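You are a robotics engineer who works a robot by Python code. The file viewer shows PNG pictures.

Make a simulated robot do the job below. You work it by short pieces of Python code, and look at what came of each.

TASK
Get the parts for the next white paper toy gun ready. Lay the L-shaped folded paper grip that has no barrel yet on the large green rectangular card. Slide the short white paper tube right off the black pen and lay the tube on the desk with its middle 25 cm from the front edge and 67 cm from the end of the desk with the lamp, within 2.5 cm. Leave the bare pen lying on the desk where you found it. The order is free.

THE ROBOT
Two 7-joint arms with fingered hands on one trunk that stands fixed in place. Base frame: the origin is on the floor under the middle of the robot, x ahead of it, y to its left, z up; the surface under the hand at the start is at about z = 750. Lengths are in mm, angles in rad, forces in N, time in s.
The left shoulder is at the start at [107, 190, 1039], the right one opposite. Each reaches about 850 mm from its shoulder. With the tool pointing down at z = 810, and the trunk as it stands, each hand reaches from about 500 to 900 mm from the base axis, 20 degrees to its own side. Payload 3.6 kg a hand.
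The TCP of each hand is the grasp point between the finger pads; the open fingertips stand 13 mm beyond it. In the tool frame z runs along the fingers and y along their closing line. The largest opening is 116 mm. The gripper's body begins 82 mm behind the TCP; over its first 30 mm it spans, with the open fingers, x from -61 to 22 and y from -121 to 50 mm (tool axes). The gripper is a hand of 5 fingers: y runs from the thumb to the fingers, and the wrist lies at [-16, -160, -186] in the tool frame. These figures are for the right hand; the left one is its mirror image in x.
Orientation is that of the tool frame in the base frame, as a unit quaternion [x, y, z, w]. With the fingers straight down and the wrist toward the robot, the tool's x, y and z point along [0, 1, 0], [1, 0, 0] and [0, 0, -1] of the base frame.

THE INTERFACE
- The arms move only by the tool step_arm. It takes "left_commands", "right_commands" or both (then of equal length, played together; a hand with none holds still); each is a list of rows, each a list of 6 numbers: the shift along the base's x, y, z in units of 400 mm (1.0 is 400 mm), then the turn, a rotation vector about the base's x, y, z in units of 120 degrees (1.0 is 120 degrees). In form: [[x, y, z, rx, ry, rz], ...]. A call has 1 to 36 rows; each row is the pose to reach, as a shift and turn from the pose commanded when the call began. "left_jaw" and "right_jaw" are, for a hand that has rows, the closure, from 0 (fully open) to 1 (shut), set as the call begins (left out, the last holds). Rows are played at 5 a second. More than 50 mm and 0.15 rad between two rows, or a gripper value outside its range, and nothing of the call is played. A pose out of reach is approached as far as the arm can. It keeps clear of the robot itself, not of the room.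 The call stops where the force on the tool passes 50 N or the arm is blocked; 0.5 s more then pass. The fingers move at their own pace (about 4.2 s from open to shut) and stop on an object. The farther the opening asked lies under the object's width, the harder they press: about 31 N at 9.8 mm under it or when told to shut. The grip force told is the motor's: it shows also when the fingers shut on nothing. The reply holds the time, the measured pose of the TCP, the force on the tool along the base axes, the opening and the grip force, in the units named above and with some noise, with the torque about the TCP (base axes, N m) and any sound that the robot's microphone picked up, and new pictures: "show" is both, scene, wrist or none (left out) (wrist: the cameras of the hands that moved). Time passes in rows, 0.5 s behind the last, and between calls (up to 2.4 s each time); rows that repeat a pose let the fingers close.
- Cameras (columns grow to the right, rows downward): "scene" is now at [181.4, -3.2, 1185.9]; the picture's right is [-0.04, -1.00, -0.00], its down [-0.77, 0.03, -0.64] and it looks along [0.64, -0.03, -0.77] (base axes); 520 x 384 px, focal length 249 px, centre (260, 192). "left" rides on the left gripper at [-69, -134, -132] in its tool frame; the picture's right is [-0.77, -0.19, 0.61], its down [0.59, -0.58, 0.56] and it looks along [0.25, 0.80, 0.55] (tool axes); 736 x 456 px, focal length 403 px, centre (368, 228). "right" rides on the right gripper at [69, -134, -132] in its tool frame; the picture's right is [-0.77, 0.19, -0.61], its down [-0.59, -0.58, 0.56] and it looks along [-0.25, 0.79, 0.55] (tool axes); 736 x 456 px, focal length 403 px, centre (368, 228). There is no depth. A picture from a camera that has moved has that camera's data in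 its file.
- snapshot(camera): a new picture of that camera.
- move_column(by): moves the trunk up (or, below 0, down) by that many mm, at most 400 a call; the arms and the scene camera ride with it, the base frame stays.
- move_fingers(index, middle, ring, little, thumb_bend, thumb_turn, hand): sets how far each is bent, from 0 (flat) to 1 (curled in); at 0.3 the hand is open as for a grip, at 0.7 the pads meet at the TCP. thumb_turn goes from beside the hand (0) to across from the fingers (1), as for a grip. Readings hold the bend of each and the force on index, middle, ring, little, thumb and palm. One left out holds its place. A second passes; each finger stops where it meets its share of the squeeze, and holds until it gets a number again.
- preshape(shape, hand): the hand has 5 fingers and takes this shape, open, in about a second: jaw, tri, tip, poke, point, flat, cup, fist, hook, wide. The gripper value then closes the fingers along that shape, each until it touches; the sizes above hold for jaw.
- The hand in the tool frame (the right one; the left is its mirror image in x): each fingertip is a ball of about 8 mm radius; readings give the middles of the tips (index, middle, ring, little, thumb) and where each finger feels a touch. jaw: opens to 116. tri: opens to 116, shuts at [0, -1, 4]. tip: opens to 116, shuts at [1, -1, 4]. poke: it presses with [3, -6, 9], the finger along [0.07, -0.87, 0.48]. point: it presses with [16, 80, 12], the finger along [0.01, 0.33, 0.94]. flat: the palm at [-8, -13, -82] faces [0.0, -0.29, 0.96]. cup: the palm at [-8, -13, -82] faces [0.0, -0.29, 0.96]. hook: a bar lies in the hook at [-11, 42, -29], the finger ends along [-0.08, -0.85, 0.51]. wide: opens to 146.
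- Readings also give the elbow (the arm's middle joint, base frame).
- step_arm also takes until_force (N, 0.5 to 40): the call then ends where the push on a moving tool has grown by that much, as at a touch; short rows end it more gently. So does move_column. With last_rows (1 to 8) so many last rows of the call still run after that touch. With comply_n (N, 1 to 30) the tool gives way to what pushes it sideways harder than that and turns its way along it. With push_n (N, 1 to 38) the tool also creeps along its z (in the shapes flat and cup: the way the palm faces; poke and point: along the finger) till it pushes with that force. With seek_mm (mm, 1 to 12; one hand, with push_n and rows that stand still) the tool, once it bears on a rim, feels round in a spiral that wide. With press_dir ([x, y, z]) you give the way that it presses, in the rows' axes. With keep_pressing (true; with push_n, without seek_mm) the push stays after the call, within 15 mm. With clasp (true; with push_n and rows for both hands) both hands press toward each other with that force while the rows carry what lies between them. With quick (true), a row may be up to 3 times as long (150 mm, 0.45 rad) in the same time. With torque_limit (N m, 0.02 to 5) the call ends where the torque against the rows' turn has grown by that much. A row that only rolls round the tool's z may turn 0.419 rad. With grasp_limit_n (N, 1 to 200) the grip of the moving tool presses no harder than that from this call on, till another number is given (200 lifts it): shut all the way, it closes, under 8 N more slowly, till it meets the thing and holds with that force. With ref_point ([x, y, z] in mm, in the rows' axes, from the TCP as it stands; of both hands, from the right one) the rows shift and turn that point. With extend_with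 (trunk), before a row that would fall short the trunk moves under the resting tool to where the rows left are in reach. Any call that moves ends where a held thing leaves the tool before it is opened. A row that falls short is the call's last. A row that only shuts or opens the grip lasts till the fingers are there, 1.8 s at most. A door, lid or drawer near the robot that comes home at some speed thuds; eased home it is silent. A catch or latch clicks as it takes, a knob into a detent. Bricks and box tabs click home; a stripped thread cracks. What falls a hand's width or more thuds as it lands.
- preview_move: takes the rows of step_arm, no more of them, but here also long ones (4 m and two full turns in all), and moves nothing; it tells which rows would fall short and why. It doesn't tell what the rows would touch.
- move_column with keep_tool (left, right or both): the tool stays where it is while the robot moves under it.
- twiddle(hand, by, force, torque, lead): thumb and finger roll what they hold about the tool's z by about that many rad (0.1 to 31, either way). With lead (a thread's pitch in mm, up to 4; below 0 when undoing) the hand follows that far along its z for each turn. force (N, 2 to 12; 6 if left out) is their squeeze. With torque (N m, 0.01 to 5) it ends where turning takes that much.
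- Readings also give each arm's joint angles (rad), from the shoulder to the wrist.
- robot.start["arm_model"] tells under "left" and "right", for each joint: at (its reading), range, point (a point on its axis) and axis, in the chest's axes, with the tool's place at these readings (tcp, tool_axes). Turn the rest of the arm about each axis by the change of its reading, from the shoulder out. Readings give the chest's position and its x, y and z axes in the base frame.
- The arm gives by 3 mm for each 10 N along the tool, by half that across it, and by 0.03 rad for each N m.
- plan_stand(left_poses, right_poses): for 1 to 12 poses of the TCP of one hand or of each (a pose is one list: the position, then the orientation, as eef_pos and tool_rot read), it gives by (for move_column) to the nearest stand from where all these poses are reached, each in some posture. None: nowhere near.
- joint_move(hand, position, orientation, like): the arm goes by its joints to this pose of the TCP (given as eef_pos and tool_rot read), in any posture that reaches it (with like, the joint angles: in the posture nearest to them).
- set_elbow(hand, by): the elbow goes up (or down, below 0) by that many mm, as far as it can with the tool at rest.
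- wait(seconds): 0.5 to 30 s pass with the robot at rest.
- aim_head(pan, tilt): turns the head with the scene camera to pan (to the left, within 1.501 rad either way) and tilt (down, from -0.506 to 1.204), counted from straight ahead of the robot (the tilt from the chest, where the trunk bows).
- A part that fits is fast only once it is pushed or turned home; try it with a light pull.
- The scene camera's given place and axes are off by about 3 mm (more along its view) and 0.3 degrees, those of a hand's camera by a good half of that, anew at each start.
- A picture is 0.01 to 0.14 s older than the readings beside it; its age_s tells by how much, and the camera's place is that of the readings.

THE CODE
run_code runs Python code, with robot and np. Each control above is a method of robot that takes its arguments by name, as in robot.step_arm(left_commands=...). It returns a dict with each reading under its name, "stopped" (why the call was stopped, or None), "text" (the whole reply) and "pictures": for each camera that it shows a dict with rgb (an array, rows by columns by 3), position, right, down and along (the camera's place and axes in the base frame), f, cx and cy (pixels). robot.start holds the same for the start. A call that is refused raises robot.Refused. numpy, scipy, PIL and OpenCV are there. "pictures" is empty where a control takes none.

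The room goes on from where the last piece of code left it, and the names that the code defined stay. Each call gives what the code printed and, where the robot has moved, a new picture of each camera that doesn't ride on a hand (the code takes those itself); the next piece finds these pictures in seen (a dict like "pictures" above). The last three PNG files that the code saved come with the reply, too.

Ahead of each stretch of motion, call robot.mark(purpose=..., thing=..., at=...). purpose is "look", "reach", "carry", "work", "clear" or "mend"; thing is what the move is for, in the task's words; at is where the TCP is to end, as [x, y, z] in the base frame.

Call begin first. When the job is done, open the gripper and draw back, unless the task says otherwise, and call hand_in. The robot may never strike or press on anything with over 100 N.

Request:
begin()

```text
The code runs in /workdir/runs/start0.
clock: 0.0
left_eef_pos: [565.9, 192.5, 928.9]
left_tool_rot: [0.706, 0.708, 0.0, -0.001]
left_wrist_force: [0.1, 0.0, -1.4]
left_ft_torque: [0.02, 0.0, 0.0]
left_opening: 115.8
left_finger_force: 0.0
left_shape: jaw
left_bend: [0.3, 0.3, 0.3, 0.3, 0.3, 0.98]
left_finger forces: [0.0, 0.0, 0.0, 0.0, 0.0, 0.1]
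left_fingertips: [[-8.8, 66.7, 5.7], [9.6, 66.4, 5.1], [28.7, 67.0, 0.6], [44.3, 65.8, -20.1], [0.7, -67.1, 3.9]]
left_joint angles: [0.925, 0.688, 0.014, 2.26, 0.586, -2.004, 0.593]
left_elbow: [319.5, 348.0, 874.3]
right_eef_pos: [567.4, -256.4, 968.5]
right_tool_rot: [0.707, 0.707, 0.0, 0.0]
right_wrist_force: [0.1, 0.2, -0.9]
right_ft_torque: [-0.03, 0.0, -0.02]
right_opening: 116.0
right_finger_force: 0.1
right_shape: jaw
right_bend: [0.3, 0.3, 0.3, 0.3, 0.3, 0.98]
right_finger forces: [0.0, 0.0, 0.0, 0.0, 0.0, 0.0]
right_fingertips: [[9.0, 65.5, 5.2], [-10.0, 66.2, 4.6], [-28.5, 65.3, -0.2], [-44.2, 65.8, -18.8], [-0.1, -67.3, 3.5]]
right_joint angles: [0.899, 1.258, -0.056, 2.168, 1.045, -1.623, 0.787]
right_elbow: [259.6, -459.0, 989.0]
trunk travel left (down, up): [-232.0, 530.0]
chest position: [70.6, 0.3, 1039.7]
chest axes: [[0.9722, -0.0002, -0.234], [0.0002, 1.0, 0.0001], [0.234, -0.0001, 0.9722]]
head pan, tilt: [-0.04, 0.88]
at 0 s; pictures: scene
```

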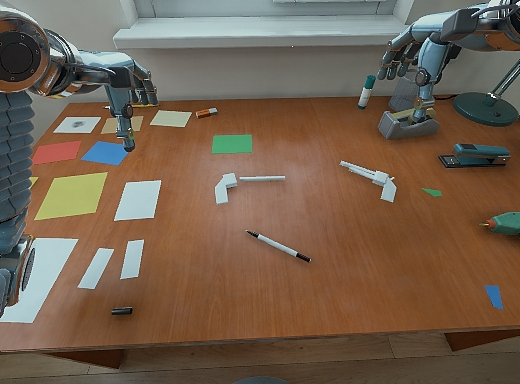

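```python
from PIL import Image
import cv2, json
print(robot.start.keys())
print(robot.start['arm_model'])
p=robot.start['pictures']['scene']
print({k:v for k,v in p.items() if k!='rgb'})
def save(p,name,scale=3,box=None):
    im=Image.fromarray(p['rgb'] if isinstance(p,dict) else p)
    if box: im=im.crop(box)
    im=im.resize((int(im.width*scale),int(im.height*scale)),Image.BICUBIC); im.save(name)
save(p,'s.png')
L=robot.snapshot(camera='left');R=robot.snapshot(camera='right')
print(L['text'])
save(L['pictures']['left'],'l.png',1.5);save(R['pictures']['right'],'r.png',1.5)
```

```text
dict_keys(['stopped', 'text', 'clock', 'left_eef_pos', 'left_tool_rot', 'left_wrist_force', 'left_ft_torque', 'left_opening', 'left_finger_force', 'left_shape', 'left_bend', 'left_finger forces', 'left_fingertips', 'left_joint angles', 'left_elbow', 'right_eef_pos', 'right_tool_rot', 'right_wrist_force', 'right_ft_torque', 'right_opening', 'right_finger_force', 'right_shape', 'right_bend', 'right_finger forces', 'right_fingertips', 'right_joint angles', 'right_elbow', 'trunk travel left (down, up)', 'chest position', 'chest axes', 'head pan, tilt', 'pictures', 'arm_model'])
{'left': {'at': [0.92537, 0.68836, 0.01361, 2.26003, 0.58643, -2.00294, 0.59394], 'range': [[-1.15192, 2.96706], [-0.40143, 2.56563], [-2.56563, 2.56563], [0.03491, 2.51327], [-2.86234, 2.86234], [-2.00713, 2.00713], [-3.00197, 3.00197]], 'point': [[19.6, 124.7, 0.0], [35.6, 190.3, 7.7], [104.8, 239.6, -31.6], [283.8, 348.0, -100.8], [310.6, 308.8, -16.6], [308.7, 209.3, 152.1], [357.1, 209.3, 125.9]], 'axis': [[0.0001, -0.9554, -0.2954], [0.6012, -0.236, 0.7635], [-0.7396, -0.5263, 0.4196], [0.3109, -0.8201, -0.4805], [0.0096, 0.5082, -0.8612], [-0.267, -0.8286, -0.492], [-0.8791, 0.0002, 0.4767]], 'slides': [False,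 False, False, False, False, False, False], 'tcp': [508.0, 193.0, 8.4], 'tool_axes': [[0.0003, 1.0, 0.0], [0.9722, -0.0003, 0.234], [0.234, 0.0, -0.9722]]}, 'right': {'at': [0.89954, 1.25786, -0.05585, 2.16787, 1.04563, -1.62333, 0.78767], 'range': [[-1.15192, 2.96706], [-0.40143, 2.56563], [-2.56563, 2.56563], [0.03491, 2.51327], [-2.86234, 2.86234], [-2.00713, 2.00713], [-3.00197, 3.00197]], 'point': [[19.6, -124.5, 0.1], [35.3, -190.3, 7.3], [77.5, -273.3, -2.0], [195.0, -459.7, -3.1], [243.3, -411.6, 65.4], [300.0, -272.9, 191.5], [348.4, -272.9, 165.3]], 'axis': [[-0.0001, -0.9553, 0.2956], [-0.6217, -0.2314, -0.7483], [0.4505, -0.8872, -0.0999], [-0.605, -0.3857, 0.6966], [0.2896, 0.7083, 0.6437], [0.3384, -0.7049, 0.6234], [0.8789, 0.0001, -0.477]], 'slides': [False, False, False, False, False, False, False], 'tcp': [499.2, -256.7, 47.7], 'tool_axes': [[-0.0005, 1.0, -0.0007], [0.9723, 0.0006, 0.2336], [0.2336, -0.0006, -0.9723]]}}
{'position': array([ 181.4,   -3.2, 1185.9]), 'right': array([-4.000e-02, -9.992e-01, -1.000e-04]), 'down': array([-0.7697,  0.0308, -0.6376]), 'along': array([ 0.6371, -0.0254, -0.7704]), 'f': 249.3, 'cx': 260.0, 'cy': 192.0, 'age_s': 0.091}
taken
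at 0 s; pictures: s.png, l.png, r.png
```

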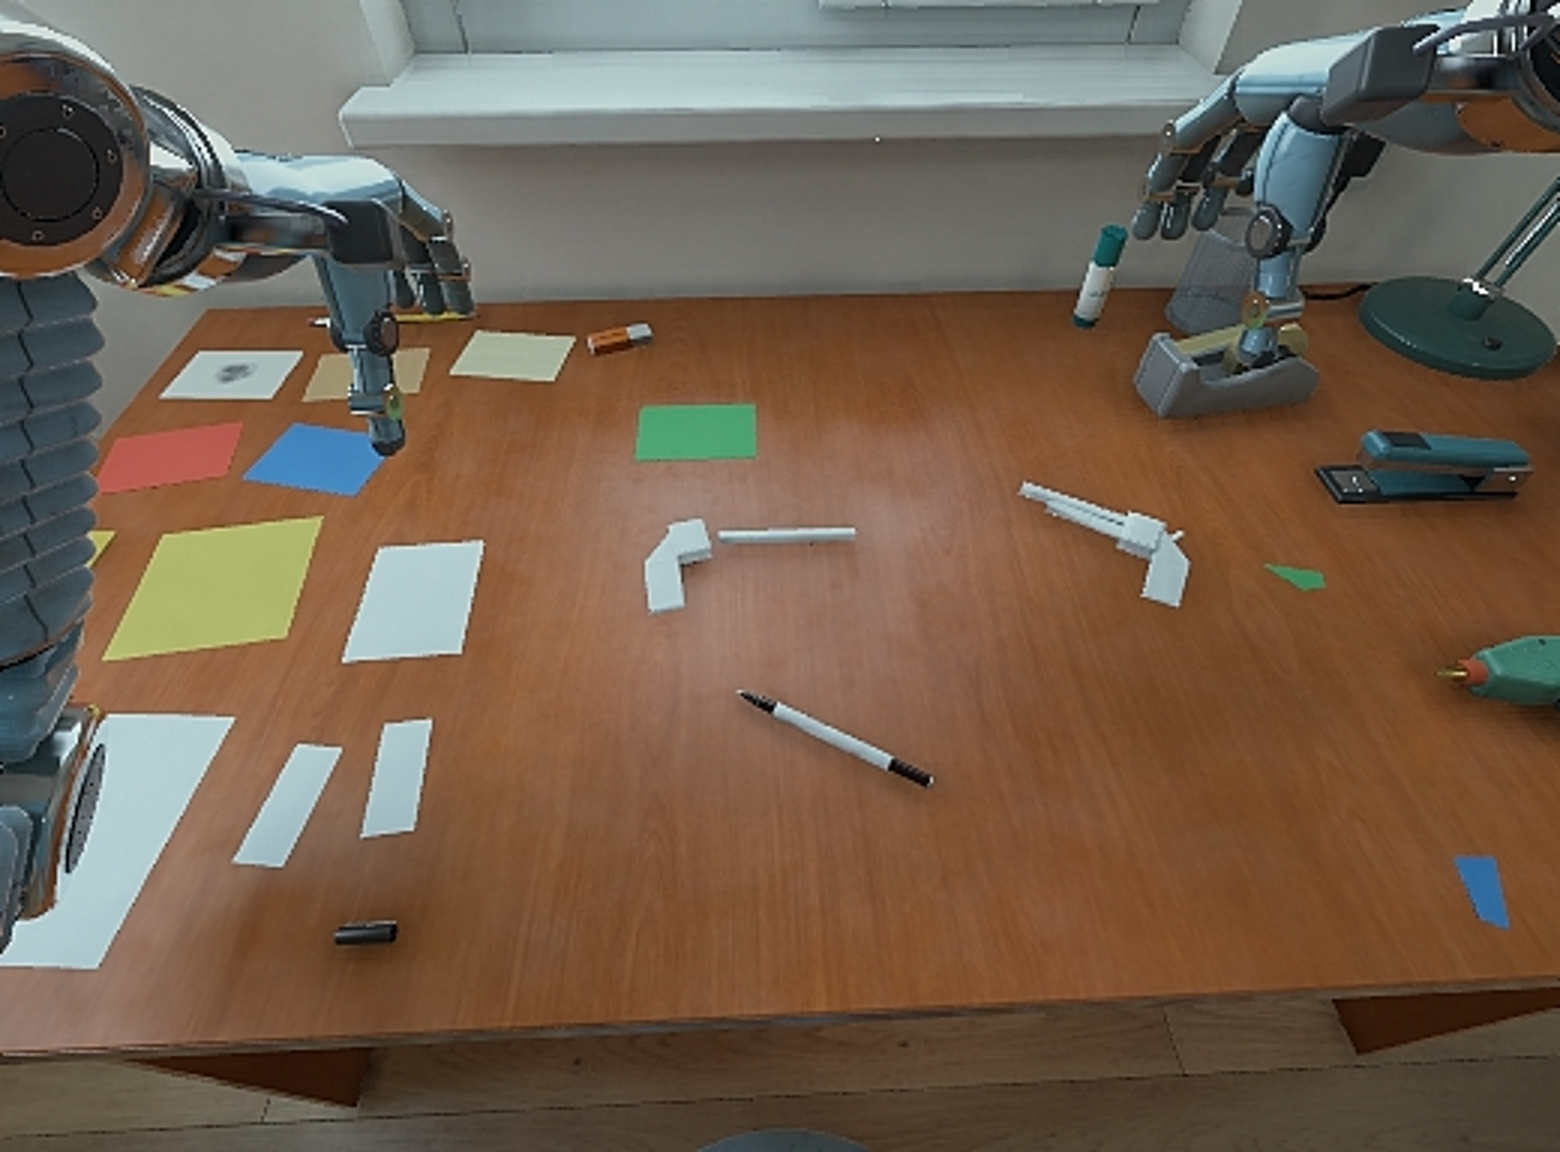

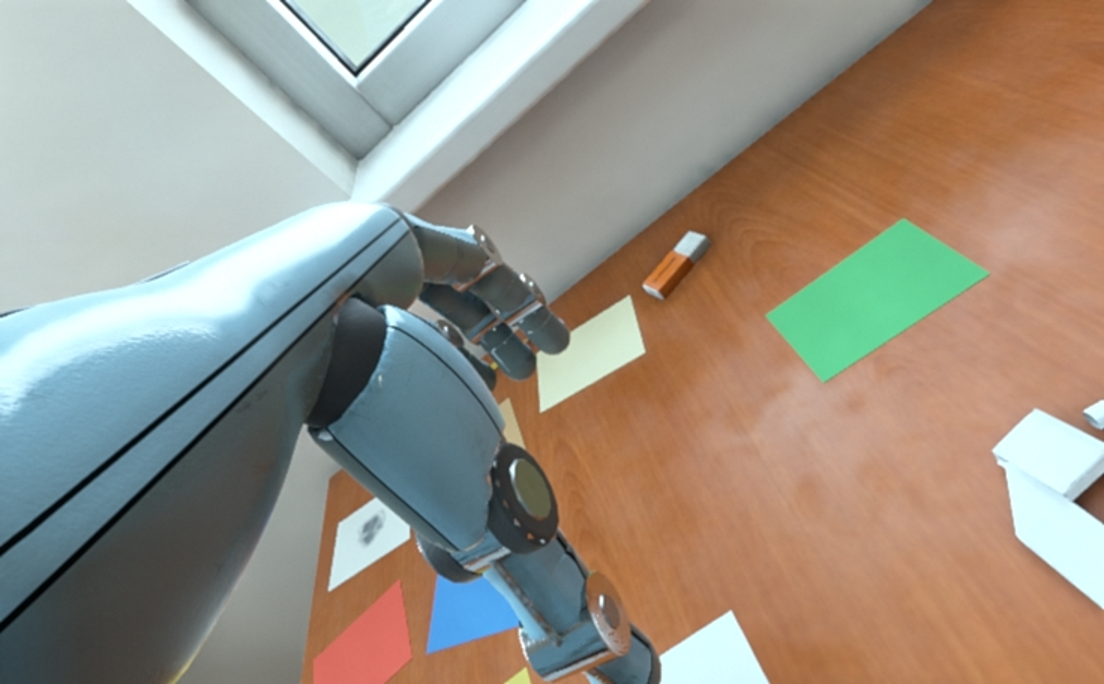

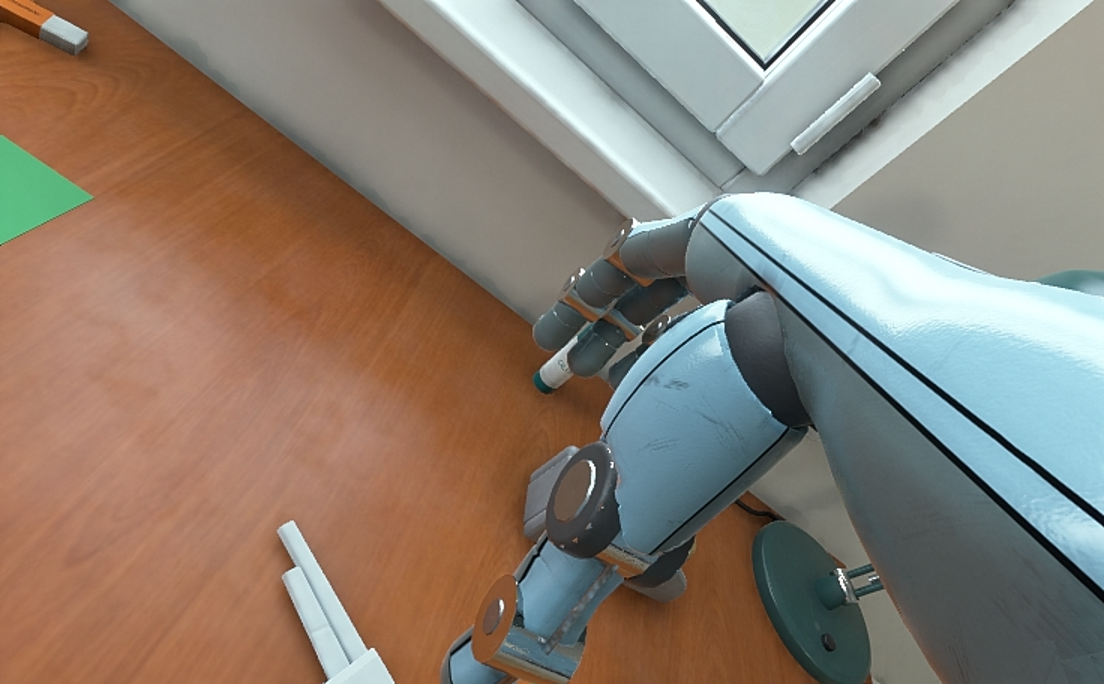

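```python
def ray(p,u,v):
    d=np.array(p['along'])+np.array(p['right'])*(u-p['cx'])/p['f']+np.array(p['down'])*(v-p['cy'])/p['f']
    return np.array(p['position'],float),d/np.linalg.norm(d)
def onz(p,u,v,z=750):
    o,d=ray(p,u,v); return o+d*(z-o[2])/d[2]
def proj(p,X):
    X=np.array(X,float)-p['position']; z=X@p['along']
    return np.array([p['cx']+p['f']*(X@p['right'])/z,p['cy']+p['f']*(X@p['down'])/z]).T
def tri(rs):
    A=np.zeros((3,3));b=np.zeros(3)
    for o,d in rs:
        M=np.eye(3)-np.outer(d,d);A+=M;b+=M@o
    X=np.linalg.solve(A,b)
    return X,[float(np.linalg.norm(np.cross(X-o,d))) for o,d in rs]
np.set_printoptions(precision=3,suppress=True,linewidth=150)
P0=p;L0=L['pictures']['left'];R0=R['pictures']['right']
for n,(u,v) in dict(pen_tip=(738,690),pen_end=(934,783),tube_a=(775,709),tube_b=(890,764),g1=(641,406),g2=(755,404),g3=(757,458),g4=(636,460),fe1=(0,1052),fe2=(1560,977),be1=(207,310),be2=(1100,290),grip_a=(668,525),grip_b=(704,519),grip_c=(711,550),grip_d=(684,607),grip_e=(650,611),bar1=(720,537),bar2=(855,534)).items():
    print(n,onz(P0,u/3,v/3))
for a,b in [((641,406),(766,316)),((755,404),(903,218)),((757,458),(990,273)),((636,460),(824,381))]:
    print(tri([ray(P0,a[0]/3,a[1]/3),ray(L0,b[0]/1.5,b[1]/1.5)]),onz(L0,b[0]/1.5,b[1]/1.5))
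print(onz(R0,93/1.5,198/1.5), tri([ray(R0,93/1.5,198/1.5),ray(L0,903/1.5,218/1.5)]))
def avg(cam,n=8):
    ps=[robot.snapshot(camera=cam)['pictures'][cam] for i in range(n)]
    q=dict(ps[-1]); q['rgb']=np.mean([x['rgb'] for x in ps],0).round().astype(np.uint8); return q
P0a=avg('scene')
save(P0a,'c.png',8,(200,125,330,275))
robot.mark(purpose='look',thing='end of the desk with the lamp',at=robot.start['right_eef_pos'])
r=robot.aim_head(pan=-0.75,tilt=0.88)
print(r['text'])
P1=avg('scene');save(P1,'s.png')
```

```text
pen_tip [443.681  14.59  750.   ]
pen_end [ 372.826 -105.683  750.   ]
tube_a [428.252  -9.732 750.   ]
tube_b [386.42  -80.301 750.   ]
g1 [752.531 103.643 750.   ]
g2 [751.256  -2.559 750.   ]
g3 [675.852  -2.895 750.   ]
g4 [677.473 102.098 750.   ]
fe1 [251.428 380.883 750.   ]
fe2 [ 252.992 -415.042  750.   ]
be1 [936.431 581.561 750.   ]
be2 [ 938.21  -387.846  750.   ]
grip_a [598.513  70.039 750.   ]
grip_b [604.032  41.362 750.   ]
grip_c [570.299  35.083 750.   ]
grip_d [515.283  53.766 750.   ]
grip_e [512.61   78.357 750.   ]
bar1 [583.772  28.232 750.   ]
bar2 [582.711 -78.755 750.   ]
(array([743.159, 102.602, 756.014]), [1.0868336193913781, 1.086833619391468]) [747.94  102.836 750.   ]
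(array([749.608,  -2.264, 750.415]), [0.7337760263851949, 0.7337760263852369]) [749.081  -1.92  750.   ]
(array([676.383,  -2.708, 749.107]), [0.368973837325359, 0.3689738373252961]) [675.293  -2.065 750.   ]
(array([674.649, 101.896, 751.977]), [0.5091549243758646, 0.509154924375936]) [675.703 102.111 750.   ]
[749.226   2.324 750.   ] (array([744.94 ,  -0.178, 754.432]), [0.24616110768526933, 0.24616110768511507])
clock: 1.5
left_eef_pos: [565.8, 192.7, 928.9]
left_tool_rot: [0.706, 0.708, 0.0, -0.001]
left_wrist_force: [0.0, -0.6, 0.1]
left_ft_torque: [-0.01, -0.01, 0.02]
left_opening: 115.8
left_finger_force: 0.0
left_shape: jaw
left_bend: [0.3, 0.3, 0.3, 0.3, 0.3, 0.98]
left_finger forces: [0.0, 0.0, 0.0, 0.0, 0.1, 0.0]
left_fingertips: [[-8.8, 66.7, 5.7], [9.6, 66.4, 5.1], [28.7, 67.0, 0.6], [44.3, 65.8, -20.1], [0.7, -67.1, 3.9]]
left_joint angles: [0.925, 0.688, 0.014, 2.26, 0.586, -2.004, 0.593]
left_elbow: [319.5, 348.0, 874.3]
right_eef_pos: [567.5, -256.3, 968.5]
right_tool_rot: [0.707, 0.707, 0.0, 0.0]
right_wrist_force: [-0.1, 0.1, -0.1]
right_ft_torque: [-0.03, 0.0, 0.04]
right_opening: 116.0
right_finger_force: 0.1
right_shape: jaw
right_bend: [0.3, 0.3, 0.3, 0.3, 0.3, 0.98]
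right_finger forces: [0.0, 0.0, 0.1, 0.0, 0.1, 0.0]
right_fingertips: [[9.0, 65.5, 5.2], [-10.0, 66.2, 4.6], [-28.5, 65.3, -0.2], [-44.2, 65.8, -18.8], [-0.1, -67.3, 3.5]]
right_joint angles: [0.899, 1.258, -0.056, 2.168, 1.045, -1.623, 0.787]
right_elbow: [259.6, -459.0, 989.0]
trunk travel left (down, up): [-232.0, 530.0]
chest position: [70.6, 0.3, 1039.7]
chest axes: [[0.9722, 0.0001, -0.234], [0.0, 1.0, 0.0001], [0.234, -0.0001, 0.9722]]
head pan, tilt: [-0.75, 0.88]
at 1 s; pictures: scene, c.png, s.png
```

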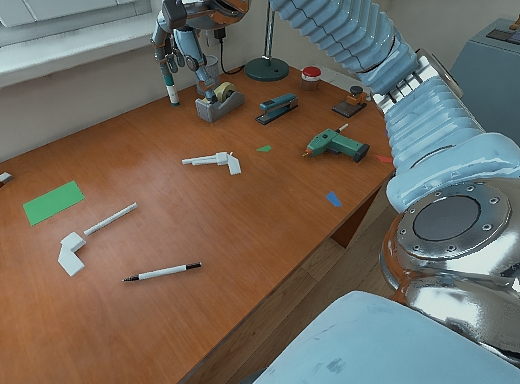

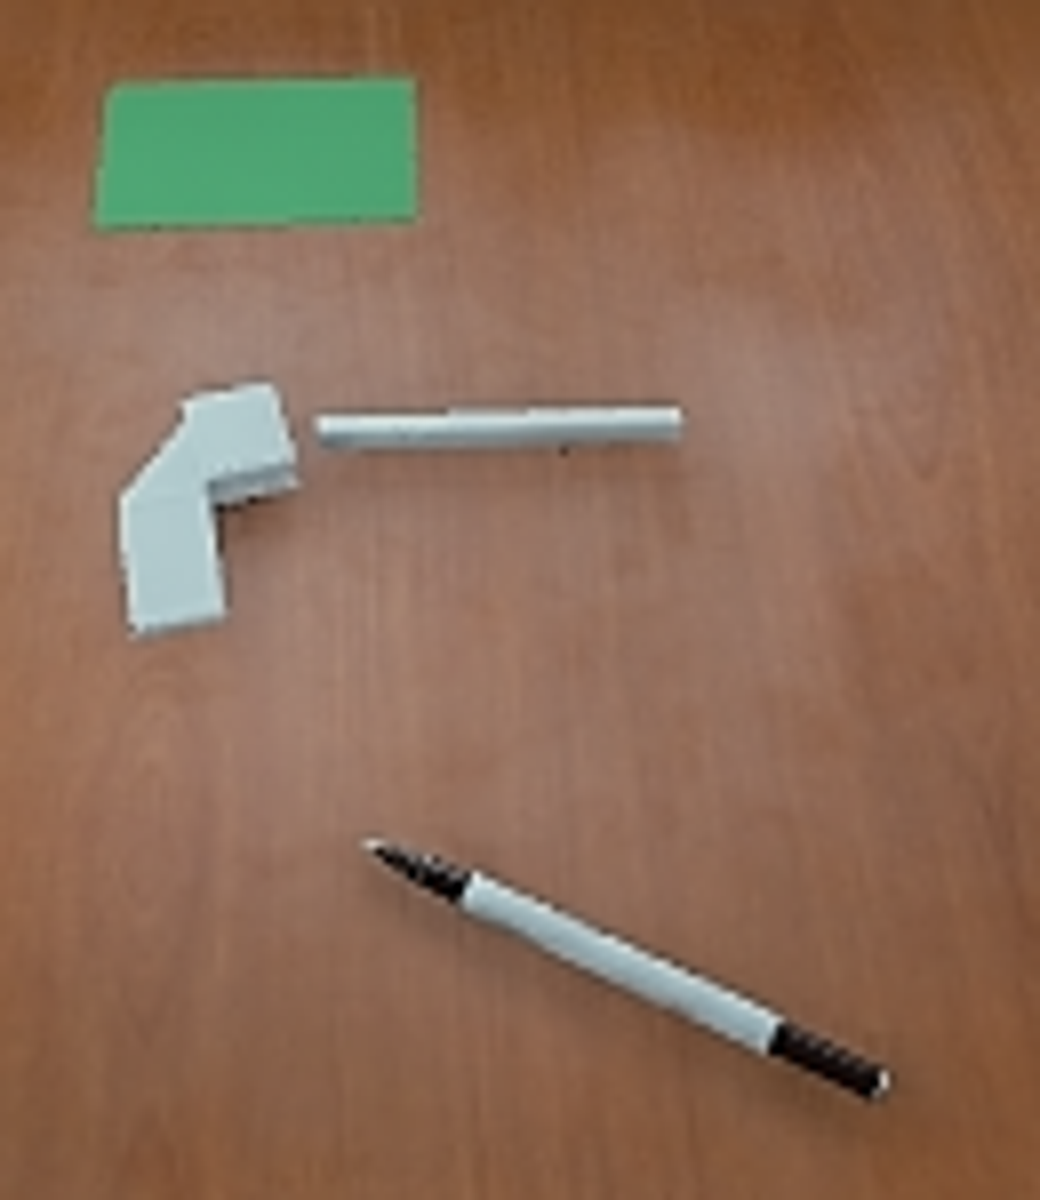

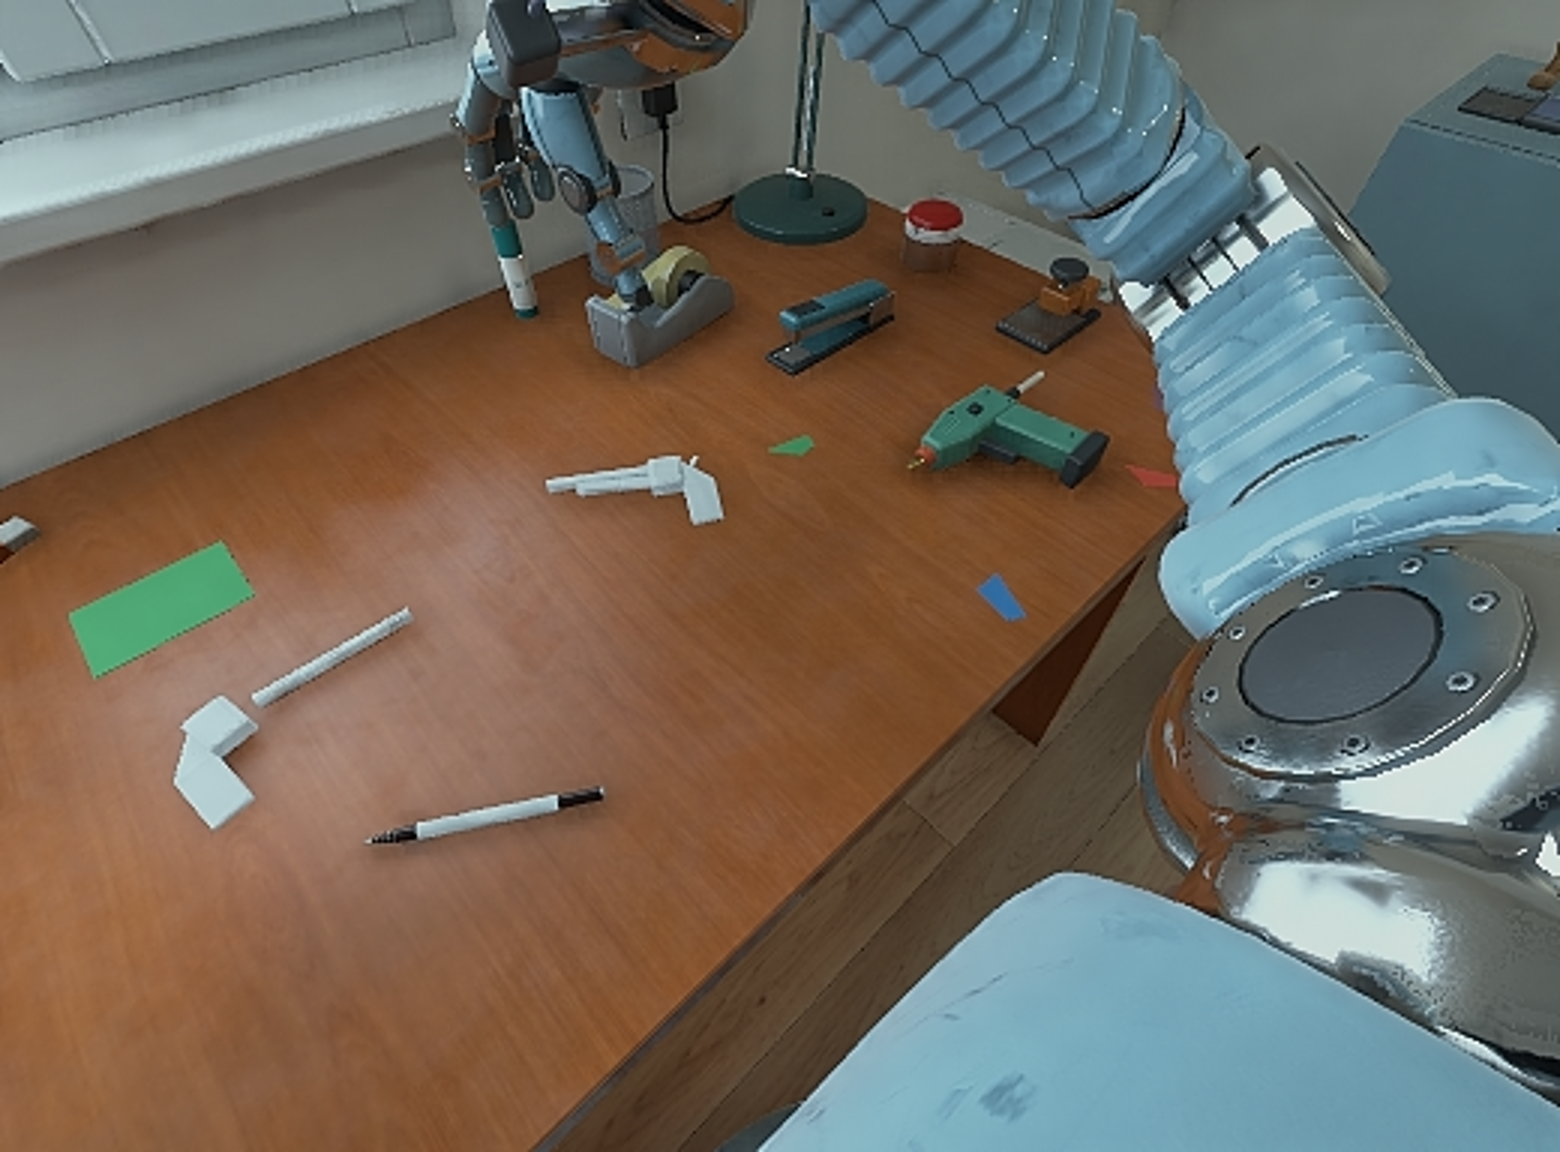

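```python
def ortho(p,x0,x1,y0,y1,z=750,s=4,grid=20,name='o.png'):
    xs=np.arange(x1,x0,-1/s);ys=np.arange(y1,y0,-1/s)
    Y,X=np.meshgrid(ys,xs)
    uv=proj(p,np.stack([X.ravel(),Y.ravel(),np.full(X.size,z)],1))-0.5
    im=cv2.remap(p['rgb'],uv[:,0].reshape(X.shape).astype(np.float32),uv[:,1].reshape(X.shape).astype(np.float32),cv2.INTER_CUBIC)
    ov=im.copy()
    for x in range(int(np.ceil(x0/grid))*grid,int(x1),grid):
        r_=int((x1-x)*s);cv2.line(ov,(0,r_),(im.shape[1],r_),(255,255,0),1)
    for y in range(int(np.ceil(y0/grid))*grid,int(y1),grid):
        c=int((y1-y)*s);cv2.line(ov,(c,0),(c,im.shape[0]),(255,255,0),1)
    im=cv2.addWeighted(im,.75,ov,.25,0)
    for x in range(int(np.ceil(x0/grid))*grid,int(x1),grid):
        cv2.putText(im,str(x),(2,int((x1-x)*s)-2),0,.45,(255,255,0),1)
    for y in range(int(np.ceil(y0/grid))*grid,int(y1),grid):
        cv2.putText(im,str(y),(int((y1-y)*s)+2,12),0,.45,(255,255,0),1)
    Image.fromarray(im).save(name)
ortho(P1,200,1000,-950,-300,s=1.5,grid=50,name='o1.png')
ortho(P0a,340,640,-130,120,z=755,s=4,name='o2.png')
ortho(P1,340,640,-130,120,z=755,s=4,name='o3.png')
for u,v in [(880,203),(975,243),(1040,272),(1140,340),(1170,520),(535,1148)]: print(onz(P1,u/3,v/3))
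print({k:v for k,v in P1.items() if k!='rgb'})
```

```text
[ 793.409 -818.34   750.   ]
[ 644.427 -822.77   750.   ]
[ 551.854 -822.378  750.   ]
[ 402.925 -782.299  750.   ]
[ 253.165 -568.684  750.   ]
[250.511  19.115 750.   ]
{'position': array([ 160.9,  -52.4, 1185.9]), 'right': array([-0.682, -0.732,  0.   ]), 'down': array([-0.564,  0.525, -0.638]), 'along': array([ 0.466, -0.435, -0.77 ]), 'f': 249.3, 'cx': 260.0, 'cy': 192.0, 'age_s': 0.09}
at 1 s; pictures: o1.png, o2.png, o3.png
```

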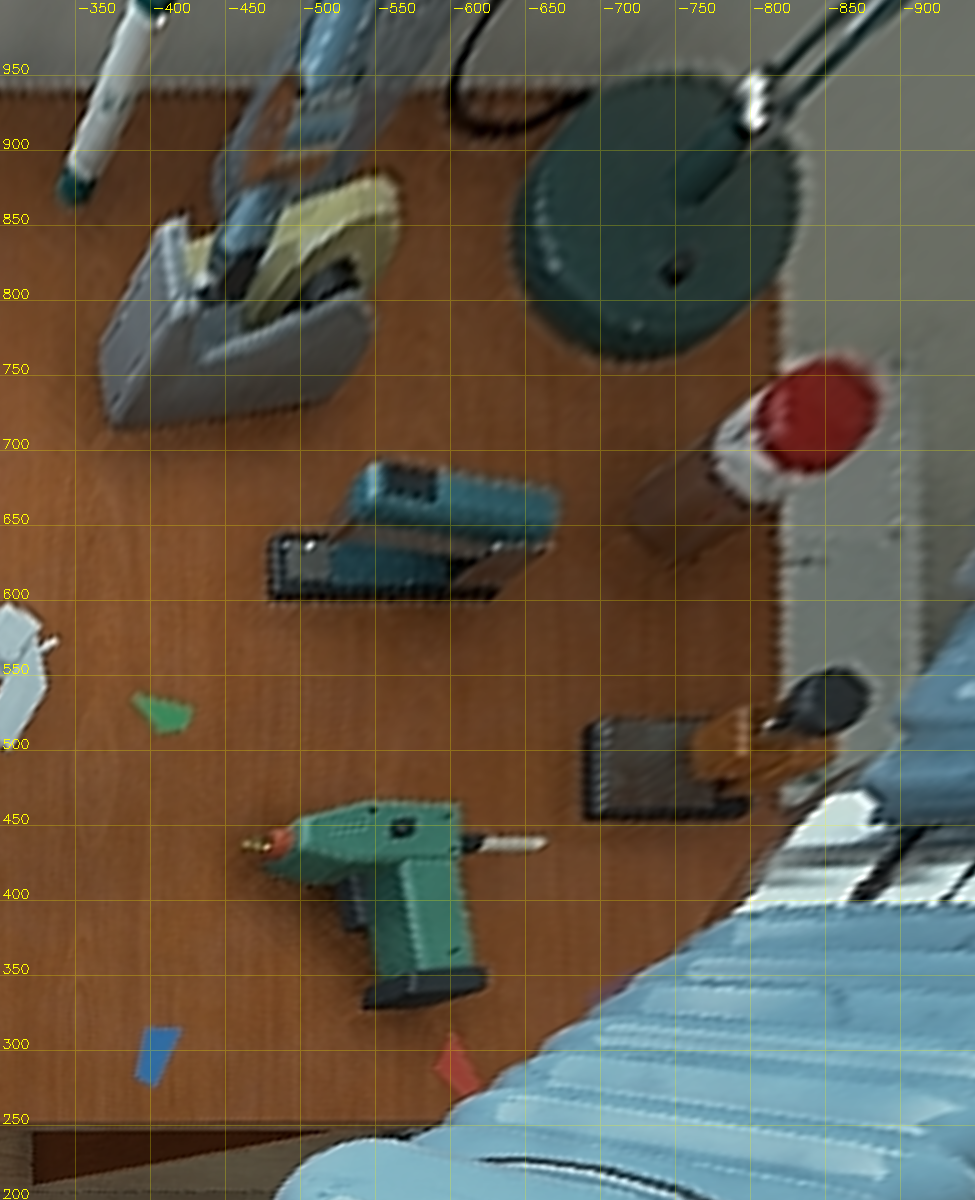

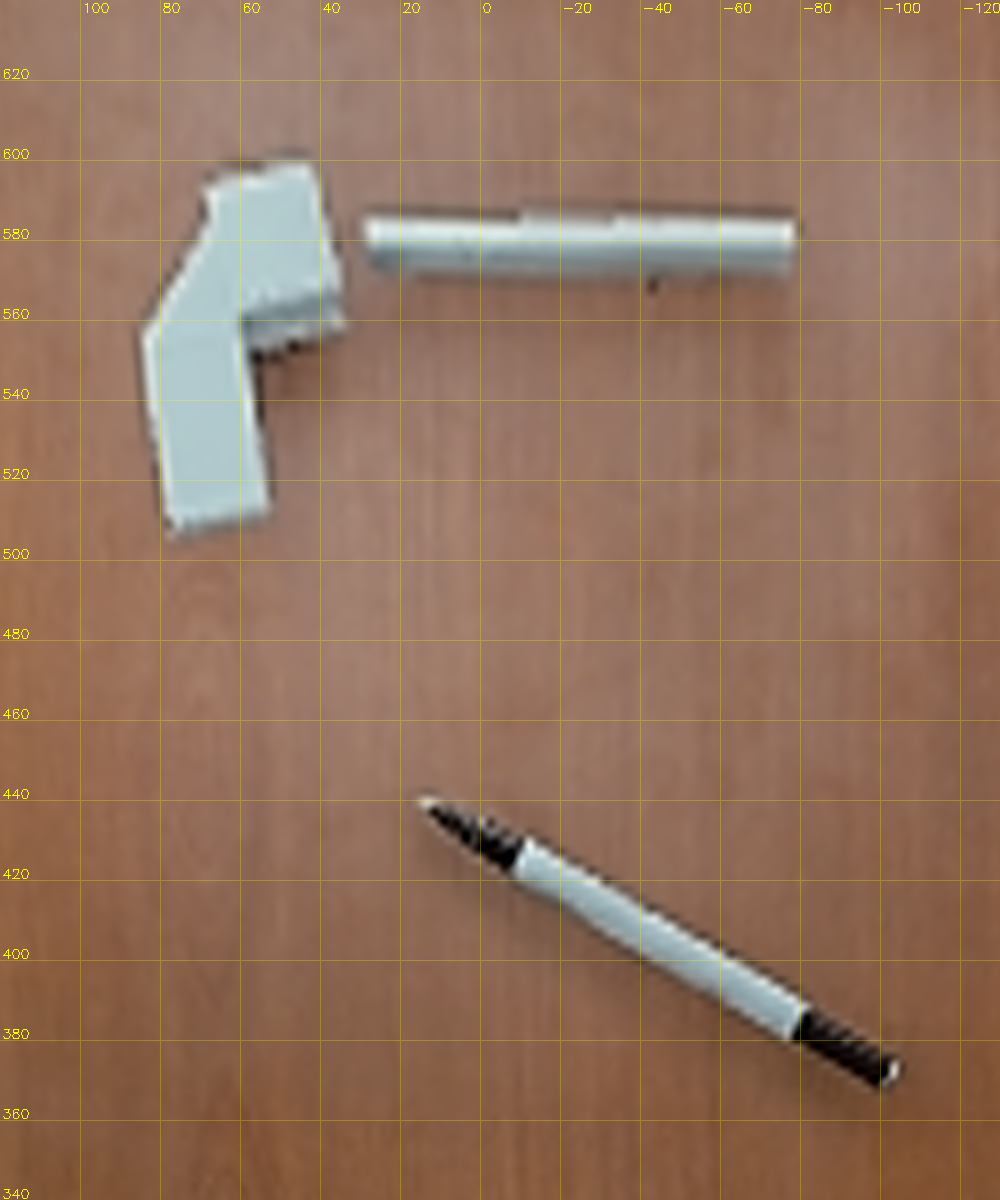

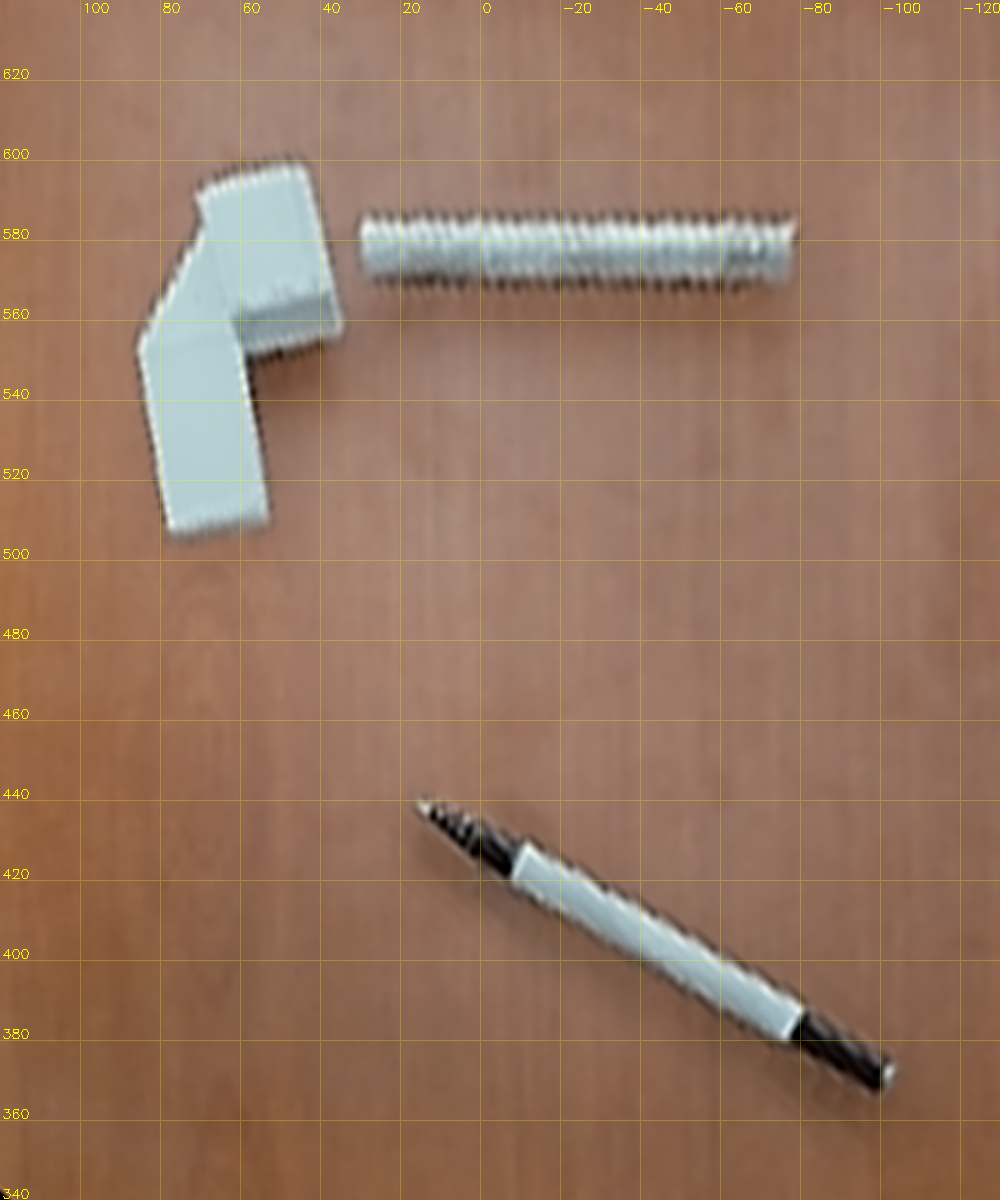

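```python
from scipy.spatial.transform import Rotation as Rot, Slerp
from scipy.optimize import least_squares
Rd=np.array([[0,1,0],[1,0,0],[0,0,-1.]]).T
def ori(yaw=0,pitch=0,roll=0):
    # yaw about base z; pitch about the hand's sideways axis (+ = wrist rises); roll about closing line (+ = wrist leans to the right)
    return Rot.from_euler('z',yaw,degrees=True)*Rot.from_euler('y',pitch,degrees=True)*Rot.from_euler('x',roll,degrees=True)*Rot.from_matrix(Rd)
print(ori(0,10,0).apply([0,-160,-186]),ori(0,0,10).apply([0,-160,-186]))
def pose(p,R): return [float(x) for x in p]+[float(x) for x in R.as_quat()]
for pit in (0,10,20):
  for roll in (0,15,30,45):
    r=robot.plan_stand(right_poses=[pose([378,-91,763],ori(-30,pit,roll))])
    print('R',pit,roll,r['text'][:200].replace('\n',' '))
for pit in (0,10):
  for roll in (0,-15,-30):
    r=robot.plan_stand(left_poses=[pose([412,-32,763],ori(-30,pit,roll))])
    print('L',pit,roll,r['text'][:200].replace('\n',' '))
L0a=avg('left');save(L0a,'l.png',5,(630,240,736,420))
```

```text
[-125.271    0.     210.958] [-160.     -32.299  183.174]
R 0 0 by: 100.0
R 0 15 by: 100.0
R 0 30 by: 100.0
R 0 45 by: 100.0
R 10 0 by: 100.0
R 10 15 by: 100.0
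R 10 30 by: 100.0
R 10 45 by: 100.0
R 20 0 by: 100.0
R 20 15 by: 100.0
R 20 30 by: 100.0
R 20 45 by: 100.0
L 0 0 by: 0.0
L 0 -15 by: 0.0
L 0 -30 by: 0.0
L 10 0 by: 0.0
L 10 -15 by: 0.0
L 10 -30 by: 0.0
at 1 s; pictures: scene, l.png
```

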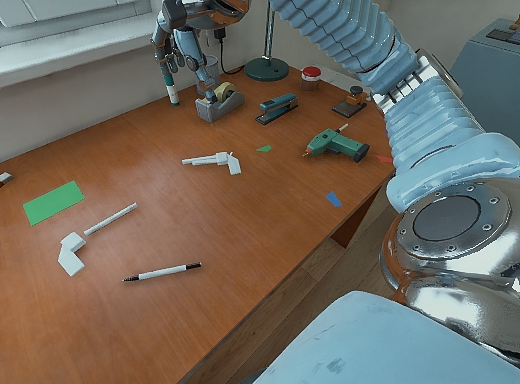

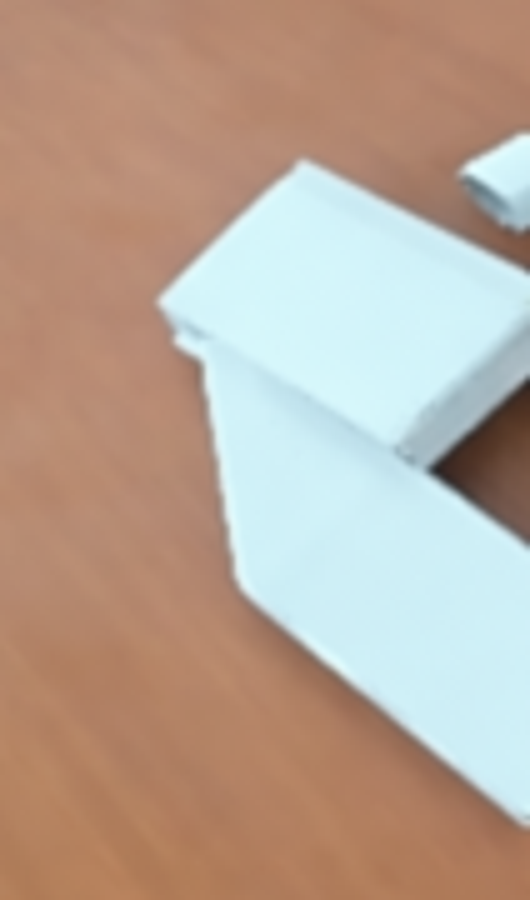

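```python
def lc(u,v): return ray(L0a,630+u/5,240+v/5)
def o2(p,c,r_):
    X=np.array([640-r_/4,120-c/4,755.]);d=X-p['position'];return p['position'],d/np.linalg.norm(d)
for n,a,b,c in [('far-left',(158,302),(205,187),(197,196)),('far-right',(303,158),(312,162),(306,163)),('near-left',(398,452),(240,318),(233,317)),('knee',(238,585),(141,333),(137,345))]:
    print(n,tri([lc(*a),o2(P0a,*b),o2(P1,*c)]))
print(tri([lc(490,195),o2(P0a,365,245),o2(P1,361,250)]))
Lp=[pose([572,50,764],ori(12)),pose([722,28,764],ori(-40)),pose([412,-32,763],ori(-30,0,-15)),pose([472,71,763],ori(-30,0,-15)),pose([505,-140,763],ori(-40,0,-15))]
Rp=[pose([378,-91,763],ori(-30,0,25))]
print(robot.plan_stand(left_poses=Lp)['text'])
try: print(robot.plan_stand(left_poses=Lp,right_poses=Rp*5)['text'])
except Exception as e: print(e)
AM=robot.start['arm_model']
def fk(h,q,ch):
    m=AM[h];Rr=np.eye(3);t=np.zeros(3);pts=[]
    for i in range(7):
        pt=np.array(m['point'][i]);pts.append(Rr@pt+t)
        Ri=Rot.from_rotvec(np.array(m['axis'][i])*(q[i]-m['at'][i])).as_matrix()
        t=t+Rr@(pt-Ri@pt);Rr=Rr@Ri
    C=np.array(ch[1]).T;c=np.array(ch[0])
    return C@(Rr@np.array(m['tcp'])+t)+c,C@Rr@np.array(m['tool_axes']).T,np.array([C@x+c for x in pts])
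ch0=(robot.start['chest position'],robot.start['chest axes'])
print(fk('left',AM['left']['at'],ch0))
def ik(h,p,R,ch,q0=None,w=1):
    m=AM[h];rg=np.array(m['range']);q0=np.clip(m['at'] if q0 is None else q0,rg[:,0]+1e-3,rg[:,1]-1e-3)
    def f(q):
        a,b,_=fk(h,q,ch);return np.r_[a-p,300*(Rot.from_matrix(b)*R.inv()).as_rotvec(),w*(q-q0)]
    s=least_squares(f,q0,bounds=(rg[:,0],rg[:,1]));return s.x,np.linalg.norm(s.fun[:6]),fk(h,s.x,ch)[2]
for dz in (0,100,150):
    ch=(np.array(ch0[0])+[0,0,dz],ch0[1])
    for h,ps in (('left',Lp),('right',Rp)):
        for x in ps:
            q,e,pts=ik(h,np.array(x[:3]),Rot.from_quat(x[3:]),ch);print(dz,h,x[:3],q.round(2),round(e,1),pts[3].round(),pts[5].round(),pts[6].round())
```

```text
far-left (array([583.446,  67.916, 763.766]), [0.31568124290625915, 1.2703110003303262, 0.9780136108681629])
far-right (array([590.827,  41.55 , 763.339]), [0.5158566893684905, 0.6165965404421263, 0.10809587226929258])
near-left (array([555.192,  60.158, 760.444]), [1.1824157642695183, 1.062088256855255, 0.37987790710767605])
knee (array([550.964,  84.538, 759.301]), [1.1024290534821892, 1.763288877039408, 0.8388402606211487])
(array([577.569,  29.112, 755.771]), [0.27339157207854436, 0.5562427562513607, 0.8124270761855614])
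by: 0.0
by: 100.0
(array([566.482, 193.198, 929.014]), array([[ 0.   ,  1.   , -0.   ],
       [ 1.   , -0.001,  0.   ],
       [ 0.   , -0.   , -1.   ]]), array([[  89.68 ,  124.996, 1035.126],
       [ 107.05 ,  190.592, 1038.875],
       [ 165.14 ,  239.882,  984.479],
       [ 322.993,  348.253,  875.328],
       [ 368.743,  309.04 ,  950.912],
       [ 406.351,  209.523, 1115.357],
       [ 447.275,  209.516, 1078.56 ]]))
0 left [572.0, 50.0, 764.0] [ 0.82  0.37 -0.61  2.07 -0.08 -1.86  0.99] 0.0 [301. 254. 801.] [412.  33. 950.] [452.  41. 914.]
0 left [722.0, 28.0, 764.0] [ 1.04  0.36 -0.2   1.31  0.75 -1.19 -0.27] 0.0 [355. 241. 854.] [610. 143. 950.] [641. 117. 914.]
0 left [412.0, -32.0, 763.0] [ 0.44  0.43 -0.52  2.5   0.39 -1.51  0.61] 0.0 [192. 296. 754.] [305. 103. 939.] [336.  75. 903.]
0 left [472.0, 71.0, 763.0] [ 0.36  0.48 -0.08  2.35  0.77 -1.45  0.26] 0.0 [171. 327. 761.] [365. 206. 939.] [396. 178. 903.]
0 left [505.0, -140.0, 763.0] [ 0.77  0.2  -0.54  1.98  0.5  -1.37  0.42] 0.0 [283. 209. 780.] [423.  12. 939.] [449. -22. 903.]
0 right [378.0, -91.0, 763.0] [-0.51 -0.4  -0.7   2.51 -0.87 -1.02  0.7 ] 48.1 [-68. -47. 805.] [208. -48. 893.] [251. -59. 861.]
100 left [572.0, 50.0, 764.0] [ 0.65  0.35 -0.69  1.91 -0.21 -1.57  1.06] 0.0 [251. 259. 868.] [412.  33. 950.] [452.  41. 914.]
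100 left [722.0, 28.0, 764.0] [ 0.95  0.3  -0.23  1.13  0.76 -0.96 -0.42] 0.0 [335. 230. 927.] [610. 143. 950.] [641. 117. 914.]
100 left [412.0, -32.0, 763.0] [ 0.24  0.45 -0.61  2.29  0.27 -1.13  0.49] 0.0 [125. 310. 846.] [305. 103. 939.] [336.  75. 903.]
100 left [472.0, 71.0, 763.0] [ 0.2   0.5  -0.21  2.16  0.7  -1.1   0.11] 0.0 [119. 333. 855.] [365. 206. 939.] [396. 178. 903.]
100 left [505.0, -140.0, 763.0] [ 0.62  0.21 -0.61  1.81  0.44 -1.09  0.3 ] 0.0 [239. 219. 855.] [423.  12. 939.] [449. -22. 903.]
100 right [378.0, -91.0, 763.0] [ 0.08  0.59 -0.95  2.47 -0.67 -1.56  1.72] 0.0 [  70. -347.  863.] [193. -92. 925.] [236. -99. 892.]
150 left [572.0, 50.0, 764.0] [ 0.59  0.33 -0.71  1.79 -0.27 -1.43  1.11] 0.0 [232. 256. 908.] [412.  33. 950.] [452.  41. 914.]
150 left [722.0, 28.0, 764.0] [ 0.94  0.25 -0.22  0.97  0.79 -0.84 -0.55] 0.0 [331. 218. 971.] [610. 143. 950.] [641. 117. 914.]
150 left [412.0, -32.0, 763.0] [ 0.18  0.44 -0.63  2.15  0.25 -0.96  0.44] 0.0 [106. 308. 893.] [305. 103. 939.] [336.  75. 903.]
150 left [472.0, 71.0, 763.0] [ 0.17  0.5  -0.28  2.03  0.7  -0.94  0.04] 0.0 [107. 333. 905.] [365. 206. 939.] [396. 178. 903.]
150 left [505.0, -140.0, 763.0] [ 0.57  0.19 -0.64  1.68  0.44 -0.94  0.23] 0.0 [223. 217. 898.] [423.  12. 939.] [449. -22. 903.]
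150 right [378.0, -91.0, 763.0] [ 0.05  0.6  -0.95  2.31 -0.71 -1.41  1.83] 0.0 [  57. -347.  915.] [193. -92. 925.] [236. -99. 892.]
at 1 s; pictures: scene
```

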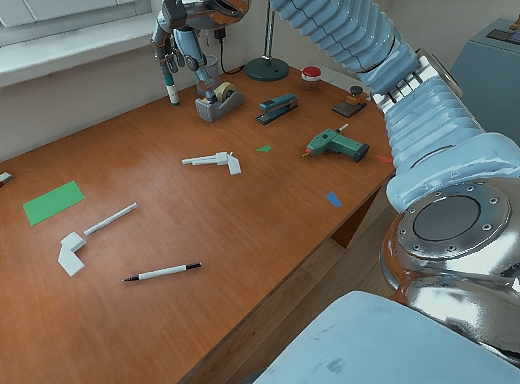

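```python
robot.mark(purpose='reach',thing='L-shaped folded paper grip',at=[572,50,764])
r=robot.move_column(by=115,keep_tool='both')
print(r['stopped'])
r=robot.aim_head(pan=-0.04,tilt=0.98)
r=robot.preshape(shape='tip',hand='left')
print(r['text'])
P2=avg('scene');L1=avg('left');save(P2,'s.png');save(L1,'l.png',1.5)
print({k:v for k,v in P2.items() if k!='rgb'})
```

```text
None
clock: 6.3
left_eef_pos: [567.0, 193.2, 928.5]
left_tool_rot: [0.706, 0.708, 0.0, -0.001]
left_wrist_force: [0.3, 0.1, -0.5]
left_ft_torque: [0.03, 0.04, -0.01]
left_opening: 106.6
left_finger_force: 0.0
left_shape: tip
left_bend: [0.3, 0.91, 0.92, 0.92, 0.37, 0.98]
left_finger forces: [0.0, 0.0, 0.0, 0.0, 0.0, 0.0]
left_fingertips: [[-0.1, 65.6, 5.2], [9.6, -19.8, -39.0], [26.3, -23.8, -46.5], [37.0, -30.0, -51.3], [0.7, -67.1, 3.9]]
left_joint angles: [0.571, 0.609, -0.141, 2.128, 0.389, -1.62, 0.539]
left_elbow: [226.4, 345.8, 936.4]
right_eef_pos: [567.5, -256.4, 968.2]
right_tool_rot: [0.707, 0.707, -0.001, -0.001]
right_wrist_force: [-0.3, -0.6, 0.2]
right_ft_torque: [0.02, 0.02, -0.03]
right_opening: 116.0
right_finger_force: 0.0
right_shape: jaw
right_bend: [0.3, 0.3, 0.3, 0.3, 0.3, 0.98]
right_finger forces: [0.0, 0.0, 0.1, 0.0, 0.1, 0.0]
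right_fingertips: [[9.0, 65.5, 5.2], [-10.0, 66.2, 4.6], [-28.5, 65.3, -0.2], [-44.2, 65.8, -18.8], [-0.1, -67.3, 3.5]]
right_joint angles: [0.616, 1.107, -0.241, 2.101, 0.763, -1.379, 0.759]
right_elbow: [208.0, -452.8, 1046.1]
trunk travel left (down, up): [-347.0, 415.0]
chest position: [36.0, 0.4, 1154.5]
chest axes: [[0.993, 0.0, -0.118], [0.0, 1.0, 0.0001], [0.118, -0.0001, 0.993]]
head pan, tilt: [-0.042, 0.979]
{'position': array([ 129. ,   -3.1, 1297. ]), 'right': array([-0.042, -0.999, -0.   ]), 'down': array([-0.829,  0.035, -0.558]), 'along': array([ 0.557, -0.023, -0.83 ]), 'f': 249.3, 'cx': 260.0, 'cy': 192.0, 'age_s': 0.08}
at 6 s; pictures: scene, s.png, l.png
```

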